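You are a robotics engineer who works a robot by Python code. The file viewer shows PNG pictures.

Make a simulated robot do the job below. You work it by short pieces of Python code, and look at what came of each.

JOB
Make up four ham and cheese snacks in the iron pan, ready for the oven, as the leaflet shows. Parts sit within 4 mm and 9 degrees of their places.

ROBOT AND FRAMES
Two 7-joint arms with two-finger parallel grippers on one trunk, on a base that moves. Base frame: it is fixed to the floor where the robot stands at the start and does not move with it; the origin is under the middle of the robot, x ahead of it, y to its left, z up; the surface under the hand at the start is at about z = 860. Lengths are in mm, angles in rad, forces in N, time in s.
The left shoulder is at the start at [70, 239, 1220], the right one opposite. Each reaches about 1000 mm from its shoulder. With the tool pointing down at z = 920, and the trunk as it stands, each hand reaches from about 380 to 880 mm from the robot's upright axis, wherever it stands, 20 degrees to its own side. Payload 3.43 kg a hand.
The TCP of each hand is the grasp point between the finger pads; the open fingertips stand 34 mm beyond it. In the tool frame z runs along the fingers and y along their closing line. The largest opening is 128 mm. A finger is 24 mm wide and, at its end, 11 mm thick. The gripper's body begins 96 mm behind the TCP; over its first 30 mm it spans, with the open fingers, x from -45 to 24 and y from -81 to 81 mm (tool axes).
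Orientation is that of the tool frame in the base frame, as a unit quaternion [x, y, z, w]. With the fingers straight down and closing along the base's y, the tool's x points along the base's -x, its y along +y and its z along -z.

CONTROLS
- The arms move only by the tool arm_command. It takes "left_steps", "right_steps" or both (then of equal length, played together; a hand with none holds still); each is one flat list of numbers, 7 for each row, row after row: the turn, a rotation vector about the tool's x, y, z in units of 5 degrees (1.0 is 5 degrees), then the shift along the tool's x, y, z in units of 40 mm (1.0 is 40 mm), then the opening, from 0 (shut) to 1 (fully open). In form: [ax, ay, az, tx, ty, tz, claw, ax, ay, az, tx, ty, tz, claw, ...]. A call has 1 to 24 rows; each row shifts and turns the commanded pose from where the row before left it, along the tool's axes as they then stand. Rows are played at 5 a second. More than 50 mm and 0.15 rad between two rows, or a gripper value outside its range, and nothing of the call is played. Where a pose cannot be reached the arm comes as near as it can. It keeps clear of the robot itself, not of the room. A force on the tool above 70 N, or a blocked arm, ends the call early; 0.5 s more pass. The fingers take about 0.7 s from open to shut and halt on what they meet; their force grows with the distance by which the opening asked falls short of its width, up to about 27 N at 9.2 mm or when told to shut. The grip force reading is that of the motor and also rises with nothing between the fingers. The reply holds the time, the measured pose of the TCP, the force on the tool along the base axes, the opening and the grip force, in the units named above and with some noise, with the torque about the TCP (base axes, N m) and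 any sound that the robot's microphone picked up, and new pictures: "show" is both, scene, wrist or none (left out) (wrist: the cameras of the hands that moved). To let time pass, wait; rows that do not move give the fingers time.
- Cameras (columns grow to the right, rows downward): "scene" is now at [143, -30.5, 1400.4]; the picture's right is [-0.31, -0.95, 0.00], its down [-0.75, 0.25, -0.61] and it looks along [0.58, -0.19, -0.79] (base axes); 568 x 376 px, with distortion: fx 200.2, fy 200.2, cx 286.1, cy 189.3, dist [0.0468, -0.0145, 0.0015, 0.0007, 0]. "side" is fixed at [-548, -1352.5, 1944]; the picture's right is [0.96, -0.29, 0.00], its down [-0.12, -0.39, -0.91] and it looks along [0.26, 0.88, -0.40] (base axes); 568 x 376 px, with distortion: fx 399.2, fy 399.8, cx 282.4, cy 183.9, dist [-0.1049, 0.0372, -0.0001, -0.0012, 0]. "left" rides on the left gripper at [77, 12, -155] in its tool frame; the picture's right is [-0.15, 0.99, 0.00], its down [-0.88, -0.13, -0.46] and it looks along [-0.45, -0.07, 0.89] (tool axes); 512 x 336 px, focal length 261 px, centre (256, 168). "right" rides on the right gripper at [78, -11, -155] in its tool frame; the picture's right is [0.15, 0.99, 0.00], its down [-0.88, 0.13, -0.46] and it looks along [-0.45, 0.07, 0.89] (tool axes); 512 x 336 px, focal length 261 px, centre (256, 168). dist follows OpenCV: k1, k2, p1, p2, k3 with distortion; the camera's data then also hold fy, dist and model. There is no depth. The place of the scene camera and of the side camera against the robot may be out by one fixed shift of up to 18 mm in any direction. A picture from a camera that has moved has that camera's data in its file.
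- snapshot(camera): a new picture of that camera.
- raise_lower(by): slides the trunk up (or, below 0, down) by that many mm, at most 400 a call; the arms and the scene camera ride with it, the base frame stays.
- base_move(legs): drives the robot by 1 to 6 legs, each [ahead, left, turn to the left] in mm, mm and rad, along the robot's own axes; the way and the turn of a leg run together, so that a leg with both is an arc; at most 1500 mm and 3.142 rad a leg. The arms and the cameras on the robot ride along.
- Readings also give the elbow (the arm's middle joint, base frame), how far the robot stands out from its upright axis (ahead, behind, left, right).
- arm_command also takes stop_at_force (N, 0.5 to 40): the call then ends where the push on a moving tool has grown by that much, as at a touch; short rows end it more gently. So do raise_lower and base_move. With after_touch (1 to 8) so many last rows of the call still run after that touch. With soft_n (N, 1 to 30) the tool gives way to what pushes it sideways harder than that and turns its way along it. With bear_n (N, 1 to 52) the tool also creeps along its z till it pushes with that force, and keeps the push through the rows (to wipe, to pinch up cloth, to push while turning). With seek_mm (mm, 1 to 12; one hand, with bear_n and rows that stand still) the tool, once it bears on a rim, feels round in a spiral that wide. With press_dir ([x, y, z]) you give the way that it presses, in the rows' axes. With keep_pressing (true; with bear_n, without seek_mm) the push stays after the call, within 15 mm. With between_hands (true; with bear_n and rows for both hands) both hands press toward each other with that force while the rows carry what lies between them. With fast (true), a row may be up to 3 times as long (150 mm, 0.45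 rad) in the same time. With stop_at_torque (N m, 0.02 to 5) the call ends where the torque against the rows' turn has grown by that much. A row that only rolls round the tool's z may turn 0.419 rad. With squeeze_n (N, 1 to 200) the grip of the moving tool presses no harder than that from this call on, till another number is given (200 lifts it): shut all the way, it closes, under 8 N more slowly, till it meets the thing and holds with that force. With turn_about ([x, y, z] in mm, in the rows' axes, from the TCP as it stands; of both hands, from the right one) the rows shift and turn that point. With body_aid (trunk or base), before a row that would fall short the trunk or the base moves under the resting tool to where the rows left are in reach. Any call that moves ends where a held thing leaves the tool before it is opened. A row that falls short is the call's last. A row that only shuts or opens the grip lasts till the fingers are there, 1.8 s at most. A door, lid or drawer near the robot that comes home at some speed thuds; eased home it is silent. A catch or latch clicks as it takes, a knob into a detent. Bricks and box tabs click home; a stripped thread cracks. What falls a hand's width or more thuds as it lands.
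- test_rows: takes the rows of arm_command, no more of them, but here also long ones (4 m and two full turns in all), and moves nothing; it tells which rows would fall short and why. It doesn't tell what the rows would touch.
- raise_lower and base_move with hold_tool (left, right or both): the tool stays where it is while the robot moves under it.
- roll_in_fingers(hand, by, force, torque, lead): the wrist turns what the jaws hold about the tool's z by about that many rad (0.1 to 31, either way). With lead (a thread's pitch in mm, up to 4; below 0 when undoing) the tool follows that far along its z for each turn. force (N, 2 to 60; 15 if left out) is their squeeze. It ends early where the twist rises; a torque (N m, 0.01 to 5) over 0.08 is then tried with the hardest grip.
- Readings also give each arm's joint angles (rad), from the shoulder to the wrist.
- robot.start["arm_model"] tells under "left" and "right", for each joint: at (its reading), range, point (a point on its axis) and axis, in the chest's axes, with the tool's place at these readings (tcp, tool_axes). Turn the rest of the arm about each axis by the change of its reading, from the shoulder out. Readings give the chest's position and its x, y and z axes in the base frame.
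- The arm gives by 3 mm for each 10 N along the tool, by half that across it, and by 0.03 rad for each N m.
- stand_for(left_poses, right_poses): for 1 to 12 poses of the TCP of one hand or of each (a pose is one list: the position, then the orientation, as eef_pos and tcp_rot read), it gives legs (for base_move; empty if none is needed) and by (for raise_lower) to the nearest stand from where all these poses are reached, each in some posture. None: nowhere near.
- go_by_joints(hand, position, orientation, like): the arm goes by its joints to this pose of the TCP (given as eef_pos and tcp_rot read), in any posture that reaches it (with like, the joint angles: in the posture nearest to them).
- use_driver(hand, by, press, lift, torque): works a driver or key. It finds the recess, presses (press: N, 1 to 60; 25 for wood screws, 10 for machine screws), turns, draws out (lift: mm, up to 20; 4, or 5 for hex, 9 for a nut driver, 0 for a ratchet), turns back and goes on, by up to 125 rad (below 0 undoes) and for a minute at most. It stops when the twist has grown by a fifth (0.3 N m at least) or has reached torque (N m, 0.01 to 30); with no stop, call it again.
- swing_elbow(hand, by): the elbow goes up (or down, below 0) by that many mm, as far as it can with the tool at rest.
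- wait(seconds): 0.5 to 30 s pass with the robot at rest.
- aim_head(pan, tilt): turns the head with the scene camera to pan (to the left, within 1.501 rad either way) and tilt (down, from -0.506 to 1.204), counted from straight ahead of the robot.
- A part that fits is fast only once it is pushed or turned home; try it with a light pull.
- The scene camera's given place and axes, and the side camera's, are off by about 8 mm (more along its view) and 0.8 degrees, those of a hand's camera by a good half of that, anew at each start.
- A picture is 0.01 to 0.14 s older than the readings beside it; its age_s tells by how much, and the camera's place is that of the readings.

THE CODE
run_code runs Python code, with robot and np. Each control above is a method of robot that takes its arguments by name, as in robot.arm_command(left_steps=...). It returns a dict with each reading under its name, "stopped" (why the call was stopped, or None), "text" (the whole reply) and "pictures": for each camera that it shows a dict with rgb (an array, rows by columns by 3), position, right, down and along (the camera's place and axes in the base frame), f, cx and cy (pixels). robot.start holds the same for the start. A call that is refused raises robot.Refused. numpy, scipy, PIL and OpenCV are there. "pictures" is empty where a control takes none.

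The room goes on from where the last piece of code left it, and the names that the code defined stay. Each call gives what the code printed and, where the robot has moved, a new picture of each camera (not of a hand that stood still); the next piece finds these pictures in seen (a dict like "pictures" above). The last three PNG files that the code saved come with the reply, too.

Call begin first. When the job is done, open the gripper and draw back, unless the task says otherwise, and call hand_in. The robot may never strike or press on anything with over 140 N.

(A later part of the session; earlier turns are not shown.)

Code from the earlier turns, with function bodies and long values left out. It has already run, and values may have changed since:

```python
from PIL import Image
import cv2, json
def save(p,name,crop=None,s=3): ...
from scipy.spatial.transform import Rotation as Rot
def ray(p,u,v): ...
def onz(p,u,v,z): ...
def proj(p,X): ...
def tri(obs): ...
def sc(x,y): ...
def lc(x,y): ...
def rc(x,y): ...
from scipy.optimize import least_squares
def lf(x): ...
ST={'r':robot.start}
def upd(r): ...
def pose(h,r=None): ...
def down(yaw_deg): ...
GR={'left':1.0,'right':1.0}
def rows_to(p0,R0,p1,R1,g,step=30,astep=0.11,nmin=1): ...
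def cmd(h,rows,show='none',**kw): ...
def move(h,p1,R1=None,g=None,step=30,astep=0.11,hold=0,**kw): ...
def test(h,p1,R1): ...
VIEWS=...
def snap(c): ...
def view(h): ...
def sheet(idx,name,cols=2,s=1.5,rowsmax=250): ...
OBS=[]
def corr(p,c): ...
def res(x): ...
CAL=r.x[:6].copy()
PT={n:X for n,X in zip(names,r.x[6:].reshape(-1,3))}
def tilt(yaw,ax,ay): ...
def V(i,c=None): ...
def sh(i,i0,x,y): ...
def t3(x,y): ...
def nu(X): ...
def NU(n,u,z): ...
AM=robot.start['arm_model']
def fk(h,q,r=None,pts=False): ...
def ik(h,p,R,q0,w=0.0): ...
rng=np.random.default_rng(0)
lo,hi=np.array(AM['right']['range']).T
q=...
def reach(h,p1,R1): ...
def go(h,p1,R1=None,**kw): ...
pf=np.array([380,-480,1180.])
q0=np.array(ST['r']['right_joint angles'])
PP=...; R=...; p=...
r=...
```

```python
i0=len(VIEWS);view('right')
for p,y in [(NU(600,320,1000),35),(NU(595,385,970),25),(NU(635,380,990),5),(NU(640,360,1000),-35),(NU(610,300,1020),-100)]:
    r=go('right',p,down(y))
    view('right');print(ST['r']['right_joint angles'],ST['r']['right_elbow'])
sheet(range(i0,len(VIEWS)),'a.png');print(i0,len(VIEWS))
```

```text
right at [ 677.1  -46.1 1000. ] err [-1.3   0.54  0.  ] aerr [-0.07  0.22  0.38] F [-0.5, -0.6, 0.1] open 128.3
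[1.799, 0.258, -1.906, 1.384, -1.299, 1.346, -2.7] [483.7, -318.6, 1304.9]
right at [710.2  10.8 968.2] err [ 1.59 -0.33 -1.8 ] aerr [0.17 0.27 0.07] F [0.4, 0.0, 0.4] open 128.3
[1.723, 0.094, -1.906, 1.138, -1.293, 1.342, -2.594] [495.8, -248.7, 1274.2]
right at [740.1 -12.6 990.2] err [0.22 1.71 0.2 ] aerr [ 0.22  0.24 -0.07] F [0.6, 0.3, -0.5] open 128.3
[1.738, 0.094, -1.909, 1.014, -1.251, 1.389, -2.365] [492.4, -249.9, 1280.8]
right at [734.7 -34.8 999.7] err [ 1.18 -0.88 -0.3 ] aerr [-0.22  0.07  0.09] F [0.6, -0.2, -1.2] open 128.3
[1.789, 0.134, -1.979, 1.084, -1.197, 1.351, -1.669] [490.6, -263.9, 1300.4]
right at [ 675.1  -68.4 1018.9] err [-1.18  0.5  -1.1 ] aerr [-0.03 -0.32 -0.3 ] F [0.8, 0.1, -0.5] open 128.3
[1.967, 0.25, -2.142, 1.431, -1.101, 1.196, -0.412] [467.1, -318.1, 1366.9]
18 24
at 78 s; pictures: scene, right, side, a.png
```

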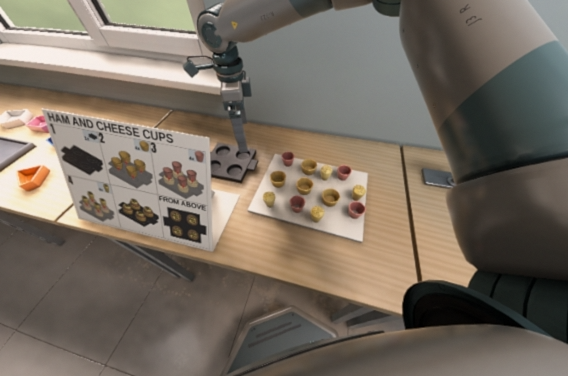

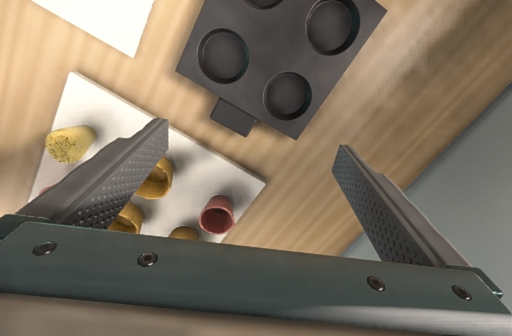

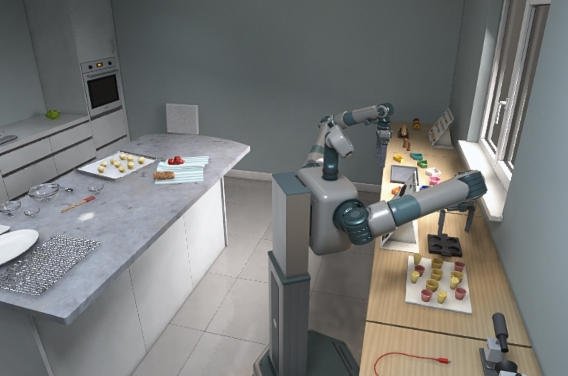

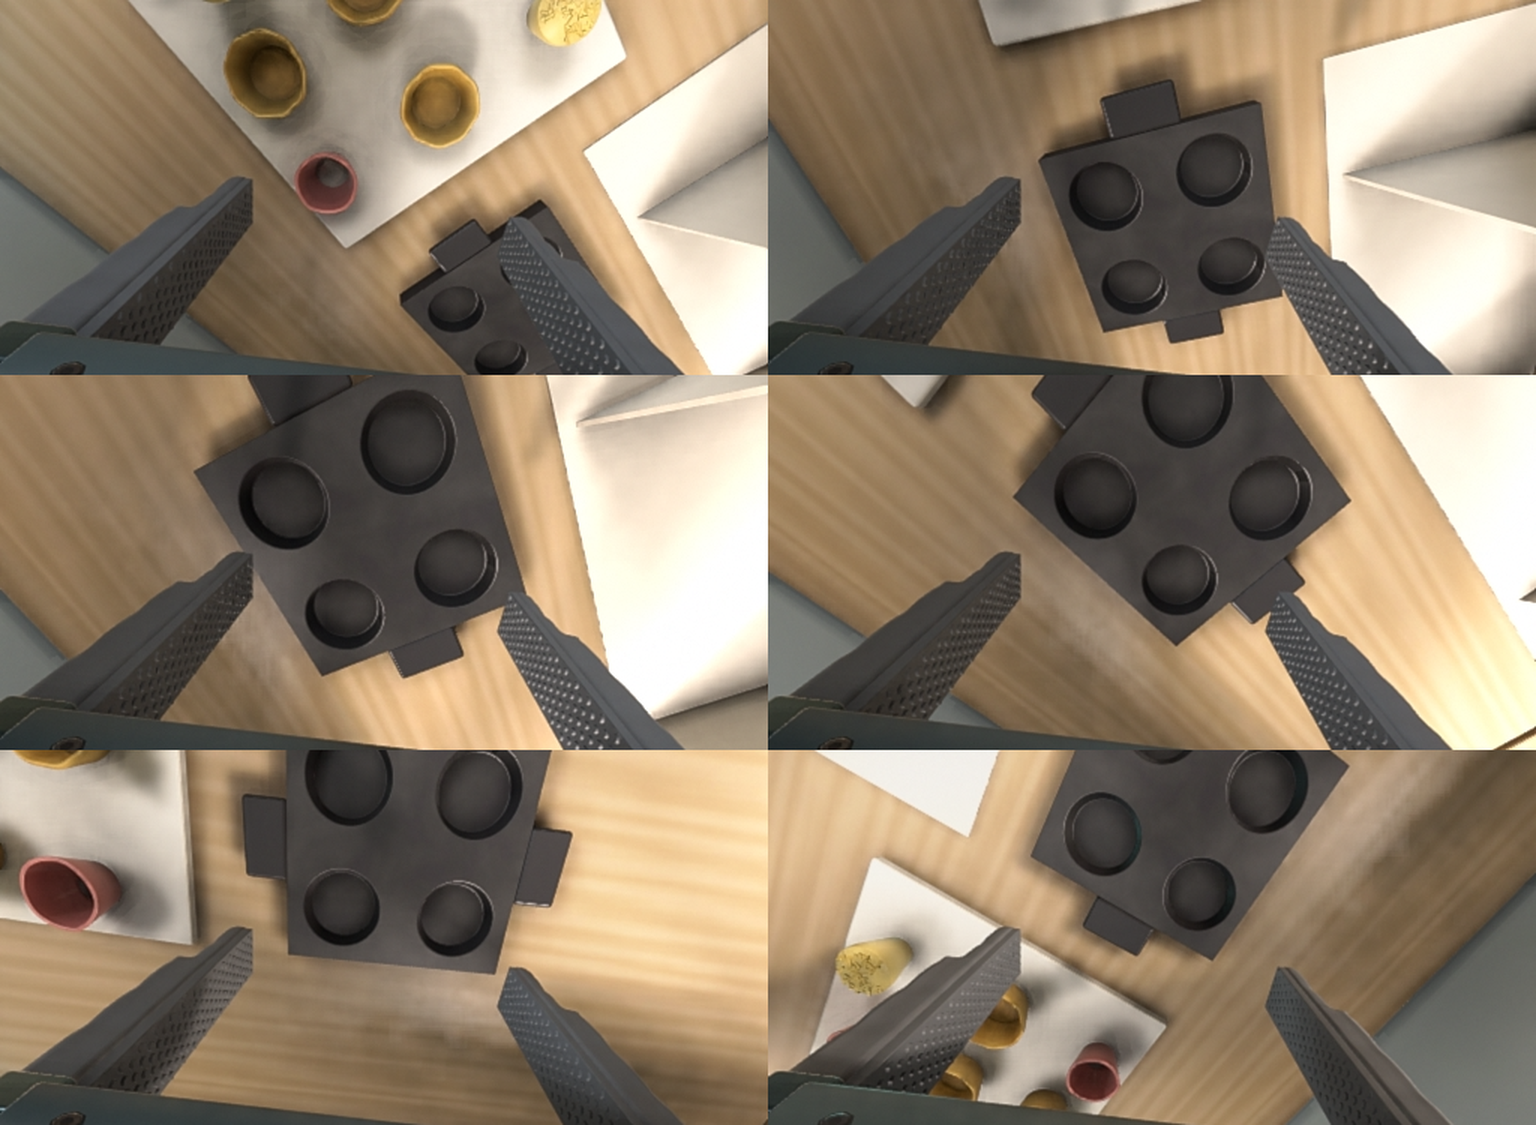

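```python
from scipy.ndimage import map_coordinates
from scipy.spatial import ConvexHull
PN=[a+str(k) for a in 'PHC' for k in range(1,5)]
# model: x,y,ztop,rtop,rbot
ZB=883.0
MOD={n:np.r_[PT[n],dict(P=(24,19),H=(20,13),C=(17,11))[n[0]]] for n in PN}
TH=np.linspace(0,2*np.pi,72,endpoint=False);CIRC=np.stack([np.cos(TH),np.sin(TH),0*TH],1)
def cone(m,zb): return np.r_[np.array([m[0],m[1],m[2]])+m[3]*CIRC,np.array([m[0],m[1],zb])+m[4]*CIRC]
FMASK=np.zeros((336,512),np.uint8)
cv2.fillPoly(FMASK,[np.array([(0,205),(110,132),(150,113),(173,115),(173,157),(112,228),(368,255),(327,172),(336,139),(356,142),(392,170),(512,270),(512,336),(0,336)])],1)
def chroma(a):
    im=np.asarray(a['rgb']).astype(float);return (im[...,0]-im[...,2])/(im[...,0]+25)
def samp(im,P): return map_coordinates(im,[P[...,1],P[...,0]],order=1,mode='nearest')
def edges(cam,m,zb,w=4,fm=FMASK):
    uv=proj(cam,cone(m,zb));ch=chroma(cam);out=[]
    for t in np.linspace(0,2*np.pi,48,endpoint=False):
        d=np.array([np.cos(t),np.sin(t)]);p=uv[np.argmax(uv@d)]
        s=np.arange(-w,w+.01,.25);P=p+s[:,None]*d
        if P.min()<1 or P[:,0].max()>510 or P[:,1].max()>334 or samp(fm.astype(float),P).max()>0: continue
        v=samp(ch,P);ins=v[:4].mean();o=v[-4:].mean()
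        if o>0.13 or ins-o<0.15: continue
        k=np.where(v>(ins+o)/2)[0][-1]
        if k>=len(s)-1: continue
        ss=s[k]+.25*(v[k]-(ins+o)/2)/(v[k]-v[k+1]);out.append(np.r_[d,p@d+ss])
    return np.array(out)
BV=[3,4,5,6,7,8,9,10,11,12,13,14,18]
cal=np.r_[CAL,0];dv={i:np.zeros(6) for i in BV}
for it in range(3):
    E={}
    for i in BV:
        cam=corr(V(i,cal),dv[i])
        for n in PN:
            e=edges(cam,MOD[n],ZB,w=5 if it==0 else 3.5)
            if len(e)>8:E[i,n]=e
    def unpack(x): return x[:7],x[7],dict(zip(PN,x[8:68].reshape(12,5))),dict(zip(BV,x[68:].reshape(-1,6)))
    def res(x):
        c,zb,M,d=unpack(x);cams={i:corr(V(i,c),d[i]) for i in BV};o=[]
        for (i,n),e in E.items(): o.append(((proj(cams[i],cone(M[n],zb))@e[:,:2].T).max(0)-e[:,2])*0.5)
        for i,n,u,v in OBS:
            if n in('NL','NR','FL','FR'): o.append([(onz(cams[i],u,v,zb)[k]-np.mean([onz(cams[j],uu,vv,zb)[k] for j,m,uu,vv in OBS if m==n]))*0.6 for k in(0,1)])
        o+=[np.r_[d[i][:3]/0.7,d[i][3:]/0.002]*0.5 for i in BV]+[c[:3]/5*.5,c[3:6]/.01*.5,[c[6]/0.003*.5]]
        return np.concatenate(o)
    x0=np.r_[cal,ZB,np.concatenate([MOD[n] for n in PN]),np.concatenate([dv[i] for i in BV])]
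    r=least_squares(res,x0,x_scale='jac',loss='soft_l1',f_scale=0.4,max_nfev=8)
    cal,ZB,MOD,dv=unpack(r.x);print(len(E),r.fun.std(),cal[:3],np.degrees(cal[3:6]),cal[6],ZB)
for n in PN:print(n,MOD[n],'h',round(MOD[n][2]-ZB,1))
for i in BV:print(i,dv[i][:3],np.degrees(dv[i][3:]))
```

```text
89 0.311240993995646 [ 0.82  5.29 -1.98] [-0.07  0.21  0.16] 0.001323938885415596 882.4419305461832
91 0.1704880925037481 [ 1.36 -4.12 13.88] [-0.08  0.19 -0.  ] -0.0013629594817478818 863.1992296012135
100 0.15739618387177717 [1.23 1.98 0.32] [-0.02  0.29 -0.18] 0.00038223079528755186 873.9624514461719
P1 [ 547.16 -142.68  904.     26.53   20.87] h 30.0
P2 [ 492.42 -214.23  903.84   26.59   21.23] h 29.9
P3 [ 426.98 -272.63  904.21   26.56   20.62] h 30.2
P4 [ 4899.66    69.54   578.35 -3958.18 -5265.59] h -295.6
H1 [ 434.   -168.5   907.52   22.65   15.2 ] h 33.6
H2 [ 363.3  -322.24  909.41   21.88   15.19] h 35.4
H3 [ 503.81 -357.51  908.25   22.42   15.5 ] h 34.3
H4 [ 622.42 -204.04  907.59   24.12   16.81] h 33.6
C1 [472.36 -93.57 916.3   18.47  10.73] h 42.3
C2 [ 381.44 -208.26  915.98   18.32   10.05] h 42.0
C3 [ 412.38 -356.04  916.36   18.23   10.33] h 42.4
C4 [ 517.69 -298.75  917.02   18.36   10.68] h 43.1
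3 [ 0.2  -0.02 -0.22] [0.01 0.03 0.01]
4 [ 0.31 -0.02 -0.56] [ 0.01  0.08 -0.07]
5 [-0.27 -0.08  0.58] [ 0.01 -0.03 -0.09]
6 [ 0.33  0.53 -0.16] [-0.07  0.03  0.07]
7 [-0.34  0.37  0.14] [-0.1  -0.04  0.07]
8 [ 0.21  0.05 -0.32] [-0.03 -0.01  0.04]
9 [-0.16 -0.29  0.8 ] [ 0.   -0.05  0.01]
10 [-0.15 -0.82 -0.61] [ 0.39 -0.06  0.  ]
11 [0.1  0.56 1.35] [-0.11  0.02  0.01]
12 [-0.12 -0.41 -0.34] [ 0.07 -0.09 -0.03]
13 [ 0.04 -0.06  0.9 ] [ 0.04  0.15 -0.01]
14 [-0.09  0.3   0.1 ] [ 0.14 -0.01 -0.02]
18 [-0.16 -0.24  0.06] [ 0.03 -0.02 -0.02]
at 78 s; pictures: none, as the robot has not moved
```

```python
MOD['P4']=np.array([565,-260,904,26.5,21.]);MOD['H4']=np.array([620,-203,908,22.4,15.3])
for it in range(4):
    E={}
    for i in BV:
        cam=corr(V(i,cal),dv[i])
        for n in PN:
            e=edges(cam,MOD[n],ZB,w=5 if it==0 else 3.5)
            if len(e)>8:E[i,n]=e
    NOM=dict(P=(30,26.5,21),H=(34.5,22.4,15.3),C=(42.5,18.3,10.5))
    def res2(x):
        c,zb,M,d=unpack(x)
        return np.r_[res(x),np.concatenate([(np.r_[M[n][2]-zb,M[n][3:]]-NOM[n[0]])*0.1 for n in PN])]
    x0=np.r_[cal,ZB,np.concatenate([MOD[n] for n in PN]),np.concatenate([dv[i] for i in BV])]
    r=least_squares(res2,x0,x_scale=np.r_[[1,1,1,.003,.003,.003,.003,1],np.ones(60),[1,1,1,.003,.003,.003]*len(BV)],loss='soft_l1',f_scale=0.4,max_nfev=12)
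    cal,ZB,MOD,dv=unpack(r.x);print(len(E),r.fun.std(),cal[:3],np.degrees(cal[3:6]),cal[6],ZB)
for n in PN:print(n,MOD[n],'h',round(MOD[n][2]-ZB,1),sum(k[1]==n for k in E))
for i in BV:print(i,dv[i][:3],np.degrees(dv[i][3:]))
def overlay(cam,curves,name,crop=None,s=3,col=(0,255,0)):
    im=cv2.resize(np.asarray(cam['rgb']).astype(np.uint8),None,fx=s,fy=s,interpolation=cv2.INTER_CUBIC)
    for c in curves:
        for u in (proj(cam,c)+.5)*s-.5:
            if np.abs(u).max()<1e4: cv2.circle(im,(int(round(u[0])),int(round(u[1]))),1,col,-1)
    if crop: im=im[int(crop[1]*s):int(crop[3]*s),int(crop[0]*s):int(crop[2]*s)]
    if name: Image.fromarray(im).save(name)
    return im
overlay(V(4,cal),[cone(MOD[n],ZB)[::2] for n in PN],'a.png',(60,0,430,230),4)
overlay(V(11,cal),[cone(MOD[n],ZB)[::2] for n in PN],'b.png',(40,0,430,210),4);
```

```text
109 0.1612303797964542 [ 1.1  -0.14  4.4 ] [-0.03  0.31 -0.19] -0.0010970148815980978 869.5968711272128
108 0.14938195566629275 [ 0.93 -0.17  4.49] [-0.04  0.34 -0.16] -0.001431370610721705 869.6674409657203
109 0.147795939786272 [ 0.92 -0.15  4.59] [-0.03  0.35 -0.18] -0.001638416764215333 869.6171018780298
108 0.14827498343781872 [ 0.88 -0.09  4.56] [-0.02  0.35 -0.18] -0.001782528567640687 869.6975847205725
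P1 [ 547.21 -142.55  899.64   26.61   20.87] h 29.9 12
P2 [ 492.6  -214.21  899.49   26.74   21.34] h 29.8 10
P3 [ 427.03 -272.58  900.     26.59   20.54] h 30.3 11
P4 [ 566.01 -258.59  900.23   26.59   21.  ] h 30.5 6
H1 [ 434.09 -168.41  903.38   22.67   15.17] h 33.7 11
H2 [ 363.45 -322.23  905.4    21.94   15.22] h 35.7 8
H3 [ 503.94 -357.43  904.     22.48   15.43] h 34.3 8
H4 [ 622.99 -201.61  903.99   22.32   15.22] h 34.3 6
C1 [472.33 -93.54 912.05  18.53  10.67] h 42.4 9
C2 [ 381.48 -208.26  912.24   18.31   10.  ] h 42.5 7
C3 [ 412.51 -355.95  912.23   18.25   10.25] h 42.5 9
C4 [ 517.77 -298.69  912.78   18.39   10.67] h 43.1 11
3 [ 0.22  0.11 -0.24] [-0.02  0.04  0.  ]
4 [ 0.31  0.09 -0.59] [-0.    0.1  -0.09]
5 [-0.14  0.1   0.45] [ 0.01 -0.04 -0.08]
6 [ 0.3   0.7  -0.26] [-0.06  0.05  0.03]
7 [-0.31  0.41  0.12] [-0.11 -0.04  0.06]
8 [ 0.24  0.16 -0.29] [-0.03 -0.03  0.03]
9 [-0.2  -0.13  0.68] [ 0.   -0.06  0.  ]
10 [-0.32 -0.91 -0.22] [ 0.07 -0.06 -0.03]
11 [0.24 0.04 0.51] [-0.01  0.06 -0.01]
12 [ 0.42 -0.07 -0.62] [0.02 0.08 0.02]
13 [-0.38 -0.12  0.72] [ 0.02  0.01 -0.07]
14 [-0.15 -0.13 -0.13] [ 0.02 -0.02  0.01]
18 [-0.18 -0.43  0.21] [ 0.05 -0.03  0.08]
at 78 s; pictures: a.png, b.png
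```

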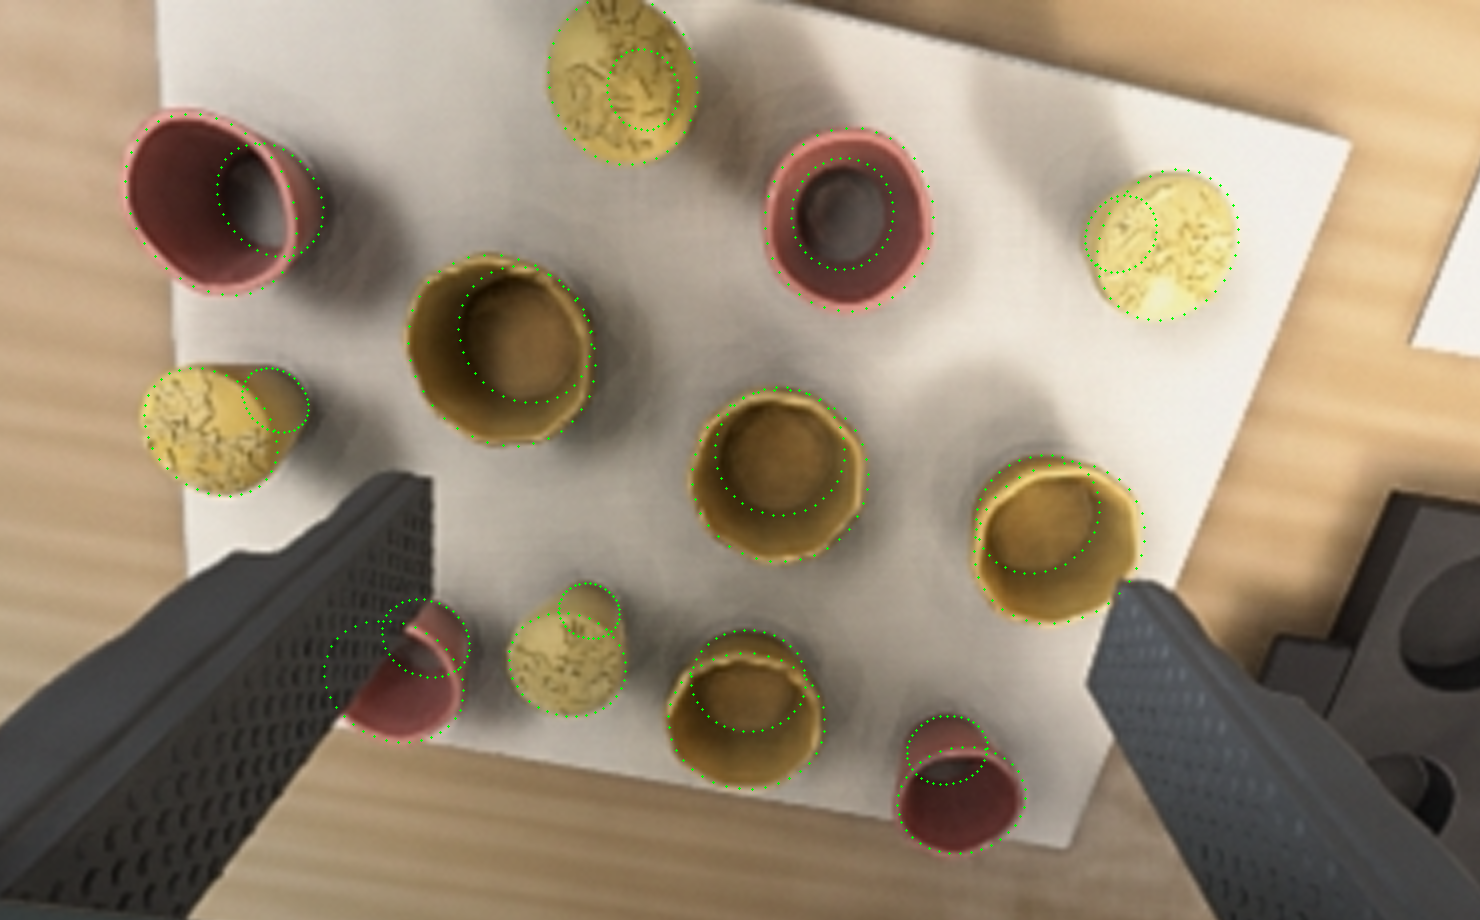

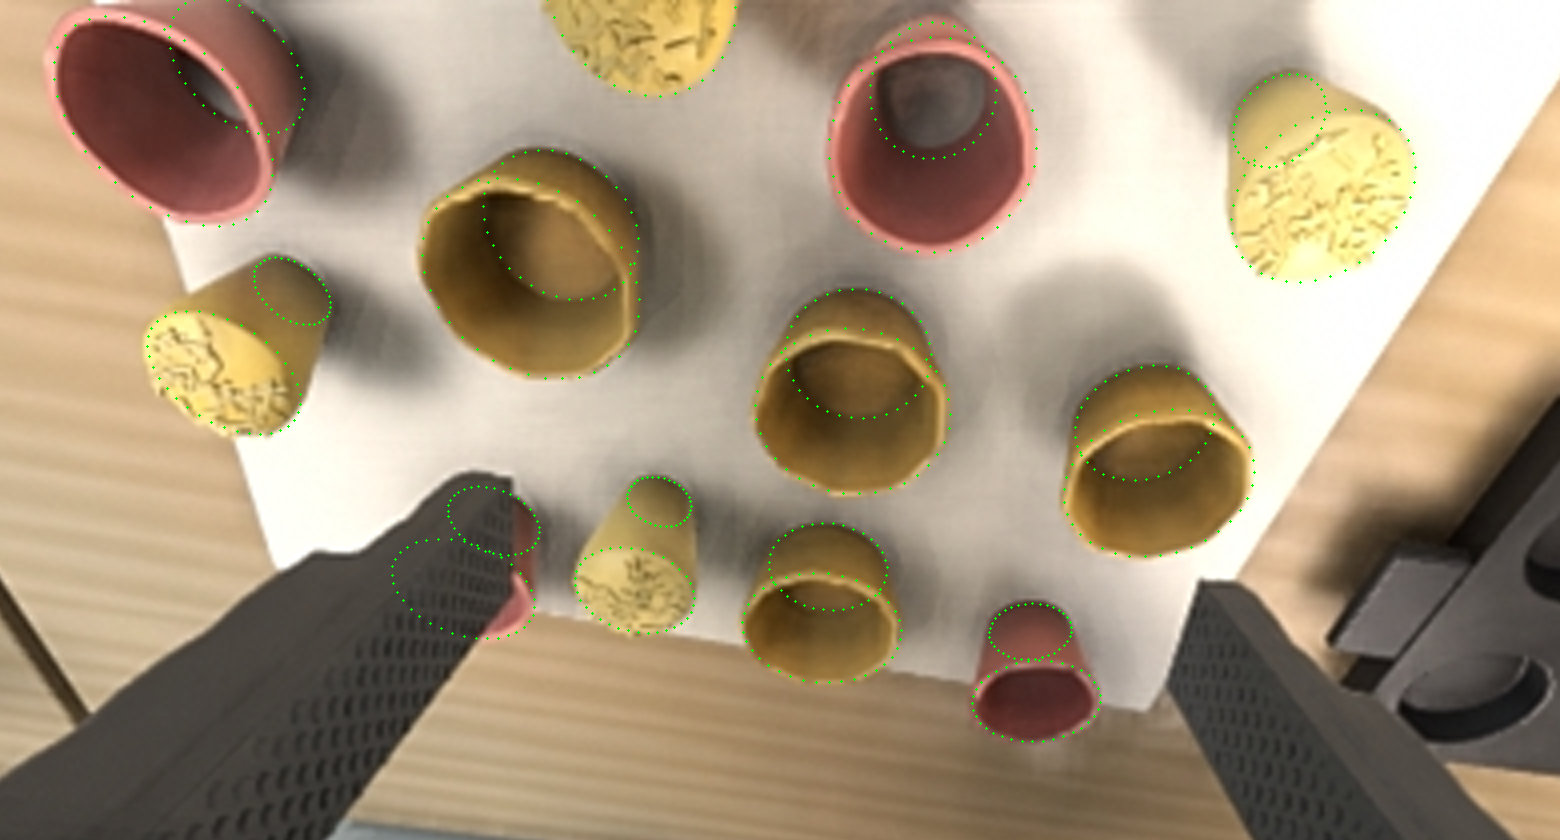

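```python
CAL=cal.copy()
pc={'cNR':[(19,1258,102),(23,1031,855)],'cFR':[(19,1040,160),(20,194,471),(21,1013,496),(22,289,954),(23,1213,960)],
'cFL':[(19,1103,332),(20,323,675),(21,1177,645),(22,495,974),(23,1349,766)],'cNL':[(19,1282,295),(21,1351,500)],
'NR':[(19,1214,170),(20,408,442),(23,1102,833)],'FR':[(19,1106,196),(20,284,503),(21,1096,496),(22,342,907),(23,1199,893)],
'FL':[(19,1134,287),(20,345,613),(21,1180,580),(22,455,917)],'NL':[(19,1232,266),(20,456,568),(21,1271,497)]}
WP={}
for n,o in pc.items():
    X,e=tri([sh(i,18,x,y) for i,x,y in o]);WP[n]=X;print(n,X,nu(X),e)
WN=['NR','NL','FR','FL'];PV=[19,20,21,22,23]
def gray(a): return cv2.GaussianBlur(np.asarray(a['rgb']).astype(float).mean(2),(0,0),0.6)
W={n:WP[n][:2].copy() for n in WN};ZW=np.mean([WP[n][2] for n in WP]);RW=26.
for it in range(3):
    EW={}
    for i in PV:
        cam=V(i);g=gray(cam)
        for n in WN:
            c=np.r_[W[n],ZW];o=[]
            for d in CIRC:
                s=np.arange(-2.5,2.51,.1);P=proj(cam,c+(RW+s)[:,None]*d)
                if P.min()<1:continue
                v=samp(g,P);gr=np.gradient(v);k=np.argmax(gr)
                if 2<k<len(s)-3 and gr[k]>0.5:o.append(P[k])
            if len(o)>15:EW[i,n]=np.array(o)
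    def rw(x):
        o=[]
        for (i,n),P in EW.items():
            k=WN.index(n);cam=V(i)
            D=cam['along']+((P[:,:1]-cam['cx'])*cam['right']+(P[:,1:]-cam['cy'])*cam['down'])/cam['f']
            X=cam['position']+D*((x[8]-cam['position'][2])/D[:,2:]);o.append(np.linalg.norm(X[:,:2]-x[2*k:2*k+2],axis=1)-x[9])
        return np.concatenate(o)
    r=least_squares(rw,np.r_[np.concatenate([W[n] for n in WN]),ZW,RW],loss='soft_l1',f_scale=0.4)
    W=dict(zip(WN,r.x[:8].reshape(4,2)));ZW,RW=r.x[8:];print(W,ZW,RW,r.fun.std())
def bright(cam,k=2.5): q=dict(cam);q['rgb']=np.clip(np.asarray(cam['rgb'])*k,0,255);return q
overlay(bright(V(20)),[np.r_[W[n],ZW]+RW*CIRC[::2] for n in WN]+[np.r_[W[n],ZW-12]+(RW-2.5)*CIRC[::3] for n in WN],'a.png',(110,0,370,210),5)
i=20;p,R=VIEWS[i][2]
overlay(V(i),[p+R.apply([[x,y,z] for x in np.arange(-12,12.1,3) for y in(-64.15,64.15) for z in(34,)]),p+R.apply([[x,y,z] for x in(-12,12) for y in(-64.15,64.15) for z in np.arange(-30,35,4)])],'b.png',(100,90,400,250),5);
```

```text
cNR [591.84 -24.66 869.89] [514.95 292.77 869.89] [1.34 1.34]
cFR [ 723.58 -107.19  876.33] [670.41 292.6  876.33] [0.38 0.22 1.15 0.68 1.47]
cFL [807.59  24.8  873.54] [671.69 449.05 873.54] [1.65 0.61 0.7  0.84 0.55]
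cNL [674.66 105.8  876.47] [516.04 447.29 876.47] [0.68 0.68]
NR [643.32 -12.04 869.7 ] [551.92 330.75 869.7 ] [1.19 1.43 1.23]
FR [711.78 -55.8  872.18] [633.16 329.92 872.18] [1.13 0.82 0.84 1.34 2.  ]
FL [753.38  12.25 875.35] [632.38 409.68 875.35] [1.82 0.24 0.27 1.98]
NL [685.08  54.08 877.79] [552.28 408.95 877.79] [0.77 0.34 0.59]
{'NR': array([644.18, -12.97]), 'NL': array([686.44,  54.71]), 'FR': array([712.34, -55.78]), 'FL': array([754.58,  12.13])} 876.0994820784589 26.397208964219555 0.5644869273101366
{'NR': array([644.16, -13.12]), 'NL': array([686.76,  54.55]), 'FR': array([712.23, -55.7 ]), 'FL': array([754.69,  12.03])} 876.9598197055036 26.377572716174978 0.6251036871344042
{'NR': array([644.17, -13.12]), 'NL': array([686.75,  54.6 ]), 'FR': array([712.22, -55.69]), 'FL': array([754.69,  12.05])} 876.943577736977 26.378138849839672 0.6195172153105295
at 78 s; pictures: a.png, b.png
```

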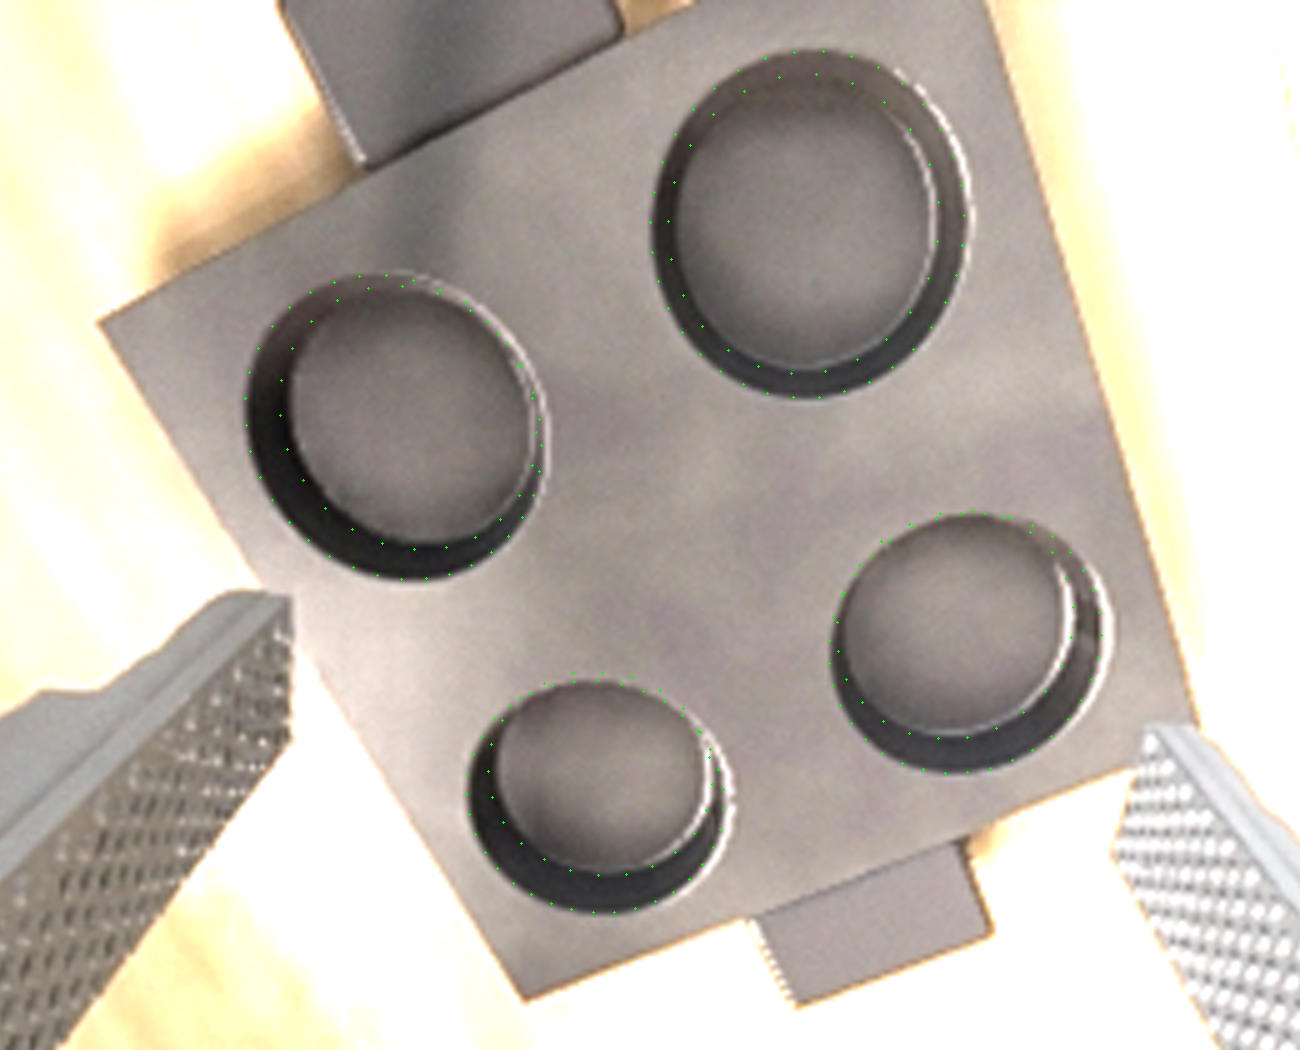

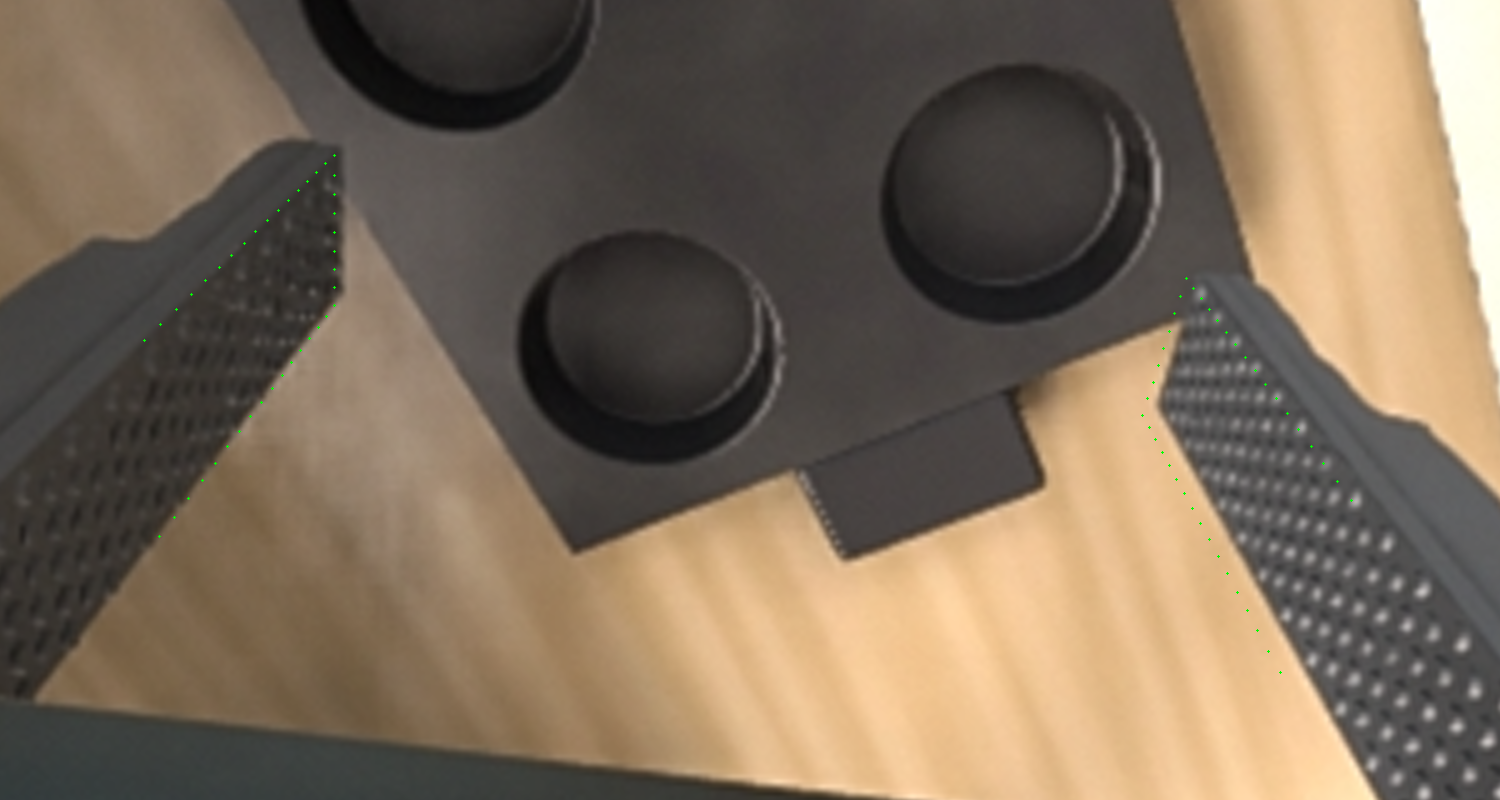

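```python
offs=[]
for i,(h,a,(p,R)) in enumerate(VIEWS):
    if h!='right':continue
    M=np.stack([a['right'],a['down'],a['along']],1)
    Rc=R.inv()*Rot.from_matrix(M)
    if not offs:Rc0=Rc
    offs.append((i,p,R,a['position']-p))
    print(i,p,R.inv().apply(a['position']-p),np.degrees((Rc*Rc0.inv()).as_rotvec()))
A=np.vstack([np.hstack([o[2].as_matrix(),np.eye(3)]) for o in offs]);b=np.concatenate([o[3] for o in offs])
x=np.linalg.lstsq(A,b,rcond=None)[0];print(x,(A@x-b).reshape(-1,3).std(0))
# fingertip corners in camera
cam=V(20);tips=[(100+342/5,90+147/5),(100+344/5,90+292/5),(100+1198/5,90+273/5),(100+1159/5,90+403/5)]
print(np.array(tips)-.5)
```

```text
1 [ 456.6 -393.  1134.7] [  79.71  -13.89 -154.37] [0. 0. 0.]
3 [ 500.1 -251.1 1083. ] [  79.05  -13.86 -152.38] [-0.21  0.08 -0.02]
4 [ 479.5 -209.2 1058.3] [  78.17  -12.37 -153.88] [-0.    0.08  0.1 ]
5 [ 470.2 -215.4 1009.3] [  78.66  -10.49 -154.81] [ 0.    0.03 -0.01]
6 [ 480.7 -224.3 1071.2] [  78.3   -12.08 -153.3 ] [ 0.26 -0.05  0.03]
7 [ 490.1 -238.2 1029.8] [  75.55  -12.01 -154.42] [-0.02  0.15 -0.03]
8 [ 489.1 -242.4 1071.2] [  75.99  -11.24 -153.36] [0.04 0.06 0.05]
9 [ 490.8 -239.8 1019. ] [  76.87  -10.02 -154.72] [-0.03 -0.07  0.1 ]
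10 [ 470.9 -229.2 1040.6] [  76.66  -12.14 -153.46] [-0.05 -0.02  0.04]
11 [ 459.1 -189.4 1029. ] [  78.28  -13.51 -155.14] [ 0.02  0.15 -0.02]
12 [ 480.3 -219.7 1039.2] [  76.86  -12.64 -154.11] [ 0.11  0.09 -0.04]
13 [ 469.7 -201.4 1039.7] [  78.59  -11.99 -157.15] [0.03 0.06 0.04]
14 [ 585.4 -166.1 1032.6] [  77.1   -10.99 -154.65] [0.02 0.05 0.04]
15 [ 586.1 -164.4 1031. ] [  79.52  -11.97 -155.07] [ 0.13 -0.07  0.06]
16 [ 587.2 -164.1 1032.3] [  77.95  -10.93 -153.48] [ 0.17 -0.01  0.08]
17 [ 588.1 -165.  1032.3] [  77.9   -12.28 -153.63] [0.01 0.02 0.08]
18 [ 601.5 -166.4 1031.9] [  77.3   -11.79 -154.23] [-0.08  0.18 -0.03]
19 [ 676.8  -45.8 1000.2] [  76.58  -11.47 -152.56] [ 0.06 -0.07  0.02]
20 [710.   11.1 968.3] [  78.6   -10.26 -154.4 ] [-0.03 -0.02  0.07]
21 [740.1 -12.7 990.3] [  78.51  -12.51 -154.25] [0.12 0.07 0.16]
22 [734.8 -34.6 999.7] [  78.63  -13.28 -154.27] [0.03 0.11 0.01]
23 [ 675.6  -69.2 1019.3] [  77.55  -13.   -154.44] [ 0.08 -0.03  0.  ]
[  77.18  -11.63 -155.17   -1.21   -0.39   -1.  ] [0.81 0.83 0.92]
[[167.9 118.9]
 [168.3 147.9]
 [339.1 144.1]
 [331.3 170.1]]
at 78 s; pictures: none, as the robot has not moved
```

```python
def fitparts(cam,names_,zb=None):
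    out={}
    for n in names_:
        m=MOD[n].copy()
        for it in range(2):
            e=edges(cam,m,ZB)
            if len(e)<15:break
            r=least_squares(lambda x:(proj(cam,cone(np.r_[x,m[2:]],ZB))@e[:,:2].T).max(0)-e[:,2],m[:2],loss='soft_l1',f_scale=.5);m[:2]=r.x
        else: out[n]=m[:2]-MOD[n][:2]
    return out
for i in (14,15,16,17):
    print(i,VIEWS[i][1]['position'],VIEWS[i][2][0],fitparts(V(i),['P1','P4','H4']))
for k in range(4):
    w=robot.wait(seconds=0.5);a=snap('right');print(w['right_eef_pos'],a['position'],np.array(a['along'])*100)
```

```text
14 [ 516.7 -205.8 1186.5] [ 585.4 -166.1 1032.6] {'P1': array([0.15, 0.08]), 'H4': array([0.27, 0.8 ])}
15 [ 515.5 -205.9 1185.3] [ 586.1 -164.4 1031. ] {'P1': array([-0.4 , -1.28]), 'H4': array([-0.57, -0.44])}
16 [ 517.4 -205.5 1184.5] [ 587.2 -164.1 1032.3] {'P1': array([ 0.1 , -0.48]), 'H4': array([0.48, 0.69])}
17 [ 518.7 -207.2 1184.7] [ 588.1 -165.  1032.3] {'P1': array([ 0.53, -1.69]), 'H4': array([ 0.64, -0.63])}
[675.6, -69.2, 1019.3] [ 675.7    9.6 1173.8] [ -0.98 -45.63 -88.98]
[675.6, -69.1, 1019.3] [ 675.7    9.6 1173.7] [ -0.98 -45.63 -88.98]
[675.6, -69.1, 1019.3] [ 675.7    9.6 1173.7] [ -0.98 -45.63 -88.97]
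[675.6, -69.1, 1019.3] [ 675.7    9.6 1173.7] [ -0.98 -45.63 -88.98]
at 80 s; pictures: scene, side
```

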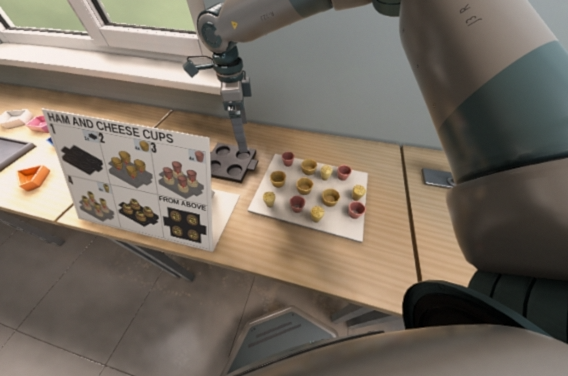

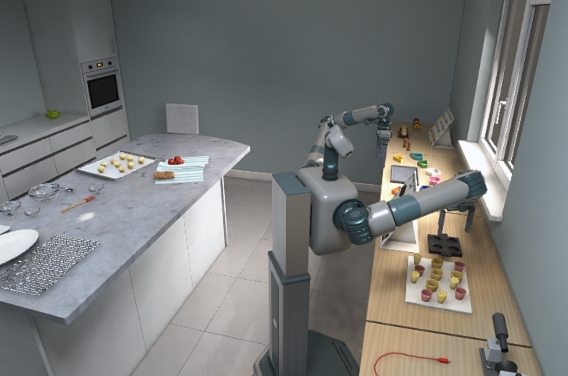

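```python
RCs=Rot.concatenate([VIEWS[o[0]][2][1].inv()*Rot.from_matrix(np.stack([VIEWS[o[0]][1][k] for k in('right','down','along')],1)) for o in offs]).mean()
Mc=RCs.as_matrix()
TC=corr(dict(position=np.array([77.18,-11.63,-155.17]),right=Mc[:,0],down=Mc[:,1],along=Mc[:,2],f=260.6,cx=256.,cy=168.),CAL)
print({k:v for k,v in TC.items()})
go('right',NU(600,150,1030),down(-32))
go('right',NU(740,120,1000),down(-32))
FV=[]
def grip(g,h='right',n=3,**kw):
    GR[h]=g;r=cmd(h,[[0]*6+[g]]*n,**kw);print('opening',r[h+'_opening'],'gf',r[h+'_gripper_force'],'F',r[h+'_contact_force']);return r
ims=[]
for mm in (128,62,40,10):
    r=grip(mm/128);a=snap('right');FV.append((r['right_opening'],a))
    c=dict(TC);c['rgb']=a['rgb'];o=r['right_opening']/2
    ims.append(overlay(c,[np.array([[x,y,34] for x in np.arange(-12,12.1,3) for y in(-o,o)]),np.array([[x,y,z] for x in(-12,12) for y in(-o,o) for z in np.arange(-30,35,4)])],None,(150,100,350,220),4))
Image.fromarray(np.vstack([np.hstack(ims[:2]),np.hstack(ims[2:])])).save('a.png')
```

```text
{'position': array([  75.33,  -10.46, -151.07]), 'right': array([ 0.15,  0.99, -0.  ]), 'down': array([-0.88,  0.13, -0.46]), 'along': array([-0.45,  0.07,  0.89]), 'f': np.float64(260.1354730552728), 'cx': 256.0, 'cy': 168.0}
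right at [ 587.  -191.2 1029.9] err [-1.3 -0.4 -0.1] aerr [0.39 0.13 0.06] F [0.2, -0.1, -0.6] open 128.3
right at [ 691.9 -289.   999.7] err [ 0.78  1.44 -0.3 ] aerr [-0.08  0.14  0.06] F [-1.4, 0.3, 0.1] open 128.3
opening 128.3 gf 0.1 F [0.1, -0.2, 0.3]
opening 61.6 gf 0.1 F [-0.6, 0.1, 0.1]
opening 39.4 gf 0.1 F [0.5, 0.2, 0.1]
opening 9.3 gf 0.1 F [-0.1, -0.9, 0.0]
at 89 s; pictures: scene, right, side, a.png
```

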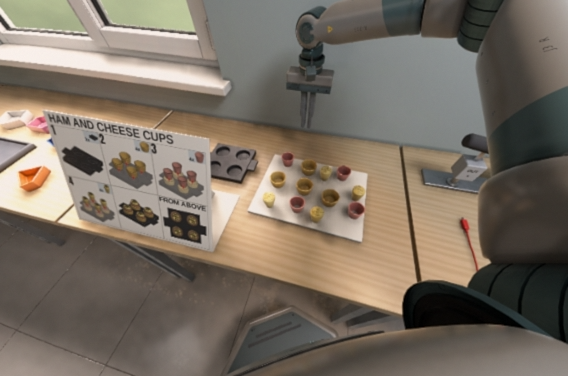

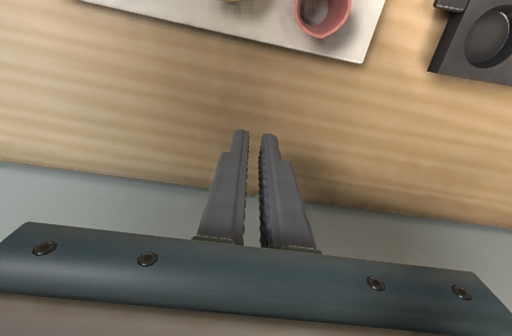

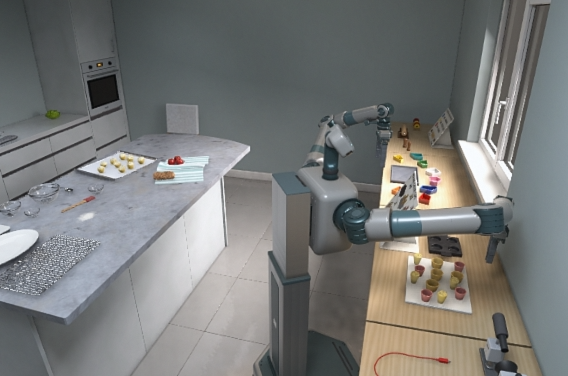

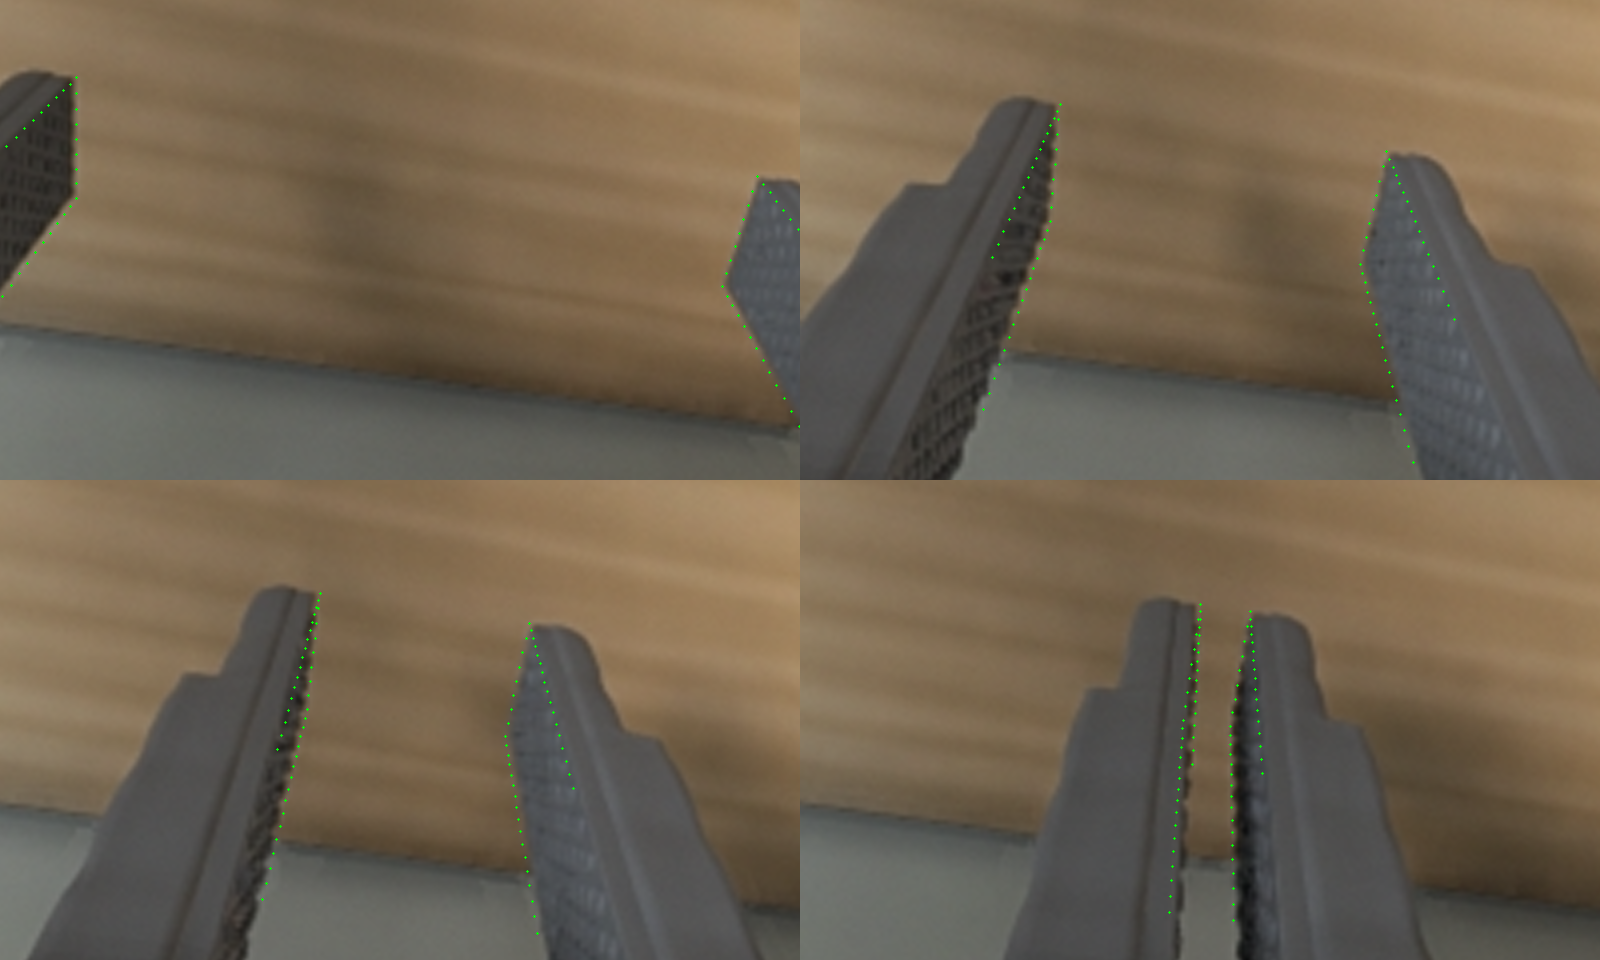

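```python
BIAS=np.array([-1.21,-0.39,-1.0]);TCM=np.stack([TC[k] for k in('right','down','along')],1)
def mkcam(p,R,rgb):
    M=R.as_matrix()@TCM
    return dict(rgb=rgb,position=p+R.apply(TC['position']),right=M[:,0],down=M[:,1],along=M[:,2],f=TC['f'],cx=256.,cy=168.)
def state(wait=True):
    if wait: upd(robot.wait(seconds=0.5))
    a=snap('right');p,R=pose('right');c=corr(a,CAL)
    R2=Rot.from_matrix(np.stack([c[k] for k in('right','down','along')],1)@TCM.T)
    Rm=Rot.concatenate([R,R2]).mean();p2=c['position']-Rm.apply(TC['position'])
    pm=(p+BIAS+p2)/2
    return pm,Rm,mkcam(pm,Rm,a['rgb'])
def rel(d,R1=None,R0=None,step=30,hold=0,**kw):
    R0=R0 if R0 is not None else pose('right')[1]
    rows=rows_to(np.zeros(3),R0,np.array(d,float),R1 if R1 is not None else R0,GR['right'],step)+[[0]*6+[GR['right']]]*hold
    return cmd('right',rows,**kw)
grip(0.02)
go('right',NU(620,200,1000),down(10))
go('right',[699.5,-0.5,960],down(13))
p,R,cam=state();rel(np.array([699.5,-0.5,877+34+8])-p,down(13),R)
p,R,cam=state();print(p)
r=rel([0,0,-12],step=1.0,stop_at_force=2)
p,R,cam=state();print('touch tip z',p[2]-34,p,ST['r']['right_mean force'])
rel([0,0,12])
p,R,cam=state();print(p,ST['r']['right_mean force'])
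```

```text
opening 2.5 gf 0.0 F [-1.2, 0.1, 0.2]
right at [ 631.9 -159.2 1000. ] err [ 0.14 -0.2   0.  ] aerr [-0.07 -0.47  0.33] F [0.4, 0.5, -0.1] open 2.5
right at [698.6  -0.8 961.1] err [-0.9 -0.3  1.1] aerr [ 0.3   0.38 -0.03] F [-0.2, -0.2, 0.2] open 2.5
[699.23   0.2  918.58]
STOPPED: stopped in row 9 (right hand): the force on the tool changed by as much as was asked; the commanded pose now lies on the row's line, as far along as the tool got
touch tip z 879.152480730296 [699.47   0.71 913.15] [0.08, -0.14, -0.39]
[698.88   0.33 925.32] [-0.2, 0.15, 0.23]
at 100 s; pictures: scene, right, side
```

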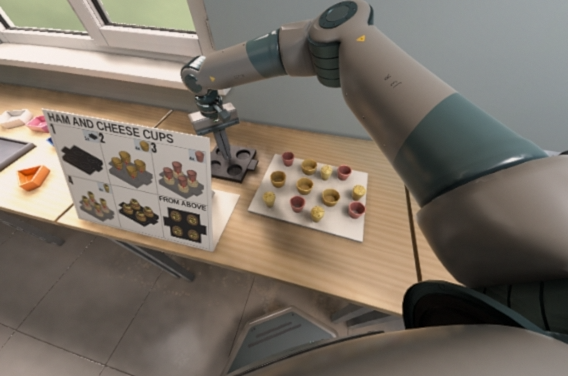

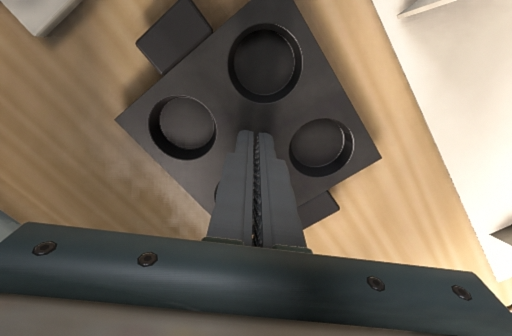

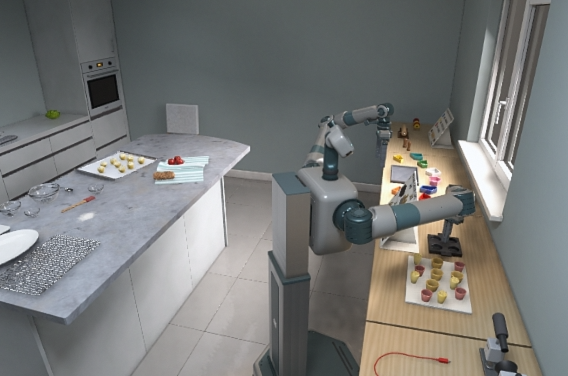

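```python
def probe(n=6,dz=0.7,lim=1.2):
    for k in range(n):
        rel([0,0,-dz]);p,R,cam=state();F=ST['r']['right_mean force'];print('tip',round(p[2]-34,2),F)
        if F[2]>lim:break
rel([0,0,-11.5],step=4);probe()
rel([0,0,12])
p,R,cam=state();rel(np.r_[W['FR']-p[:2],0]);p,R,cam=state();print(p)
r=rel([0,0,-18],step=3,stop_at_force=2)
r=rel([0,0,-14],step=1,stop_at_force=2)
p,R,cam=state();print('touch tip z',p[2]-34,p,ST['r']['right_mean force'])
probe()
rel([0,0,80]);
```

```text
tip 879.97 [0.01, -0.41, 0.94]
tip 879.97 [-0.15, -0.66, 1.47]
[713.33 -56.49 924.02]
STOPPED: stopped in row 11 (right hand): the force on the tool changed by as much as was asked; the commanded pose now lies on the row's line, as far along as the tool got
touch tip z 865.3151391275326 [712.56 -56.22 899.32] [0.09, 0.0, 0.33]
tip 865.29 [0.22, -0.23, 2.32]
at 114 s; pictures: scene, right, side
```

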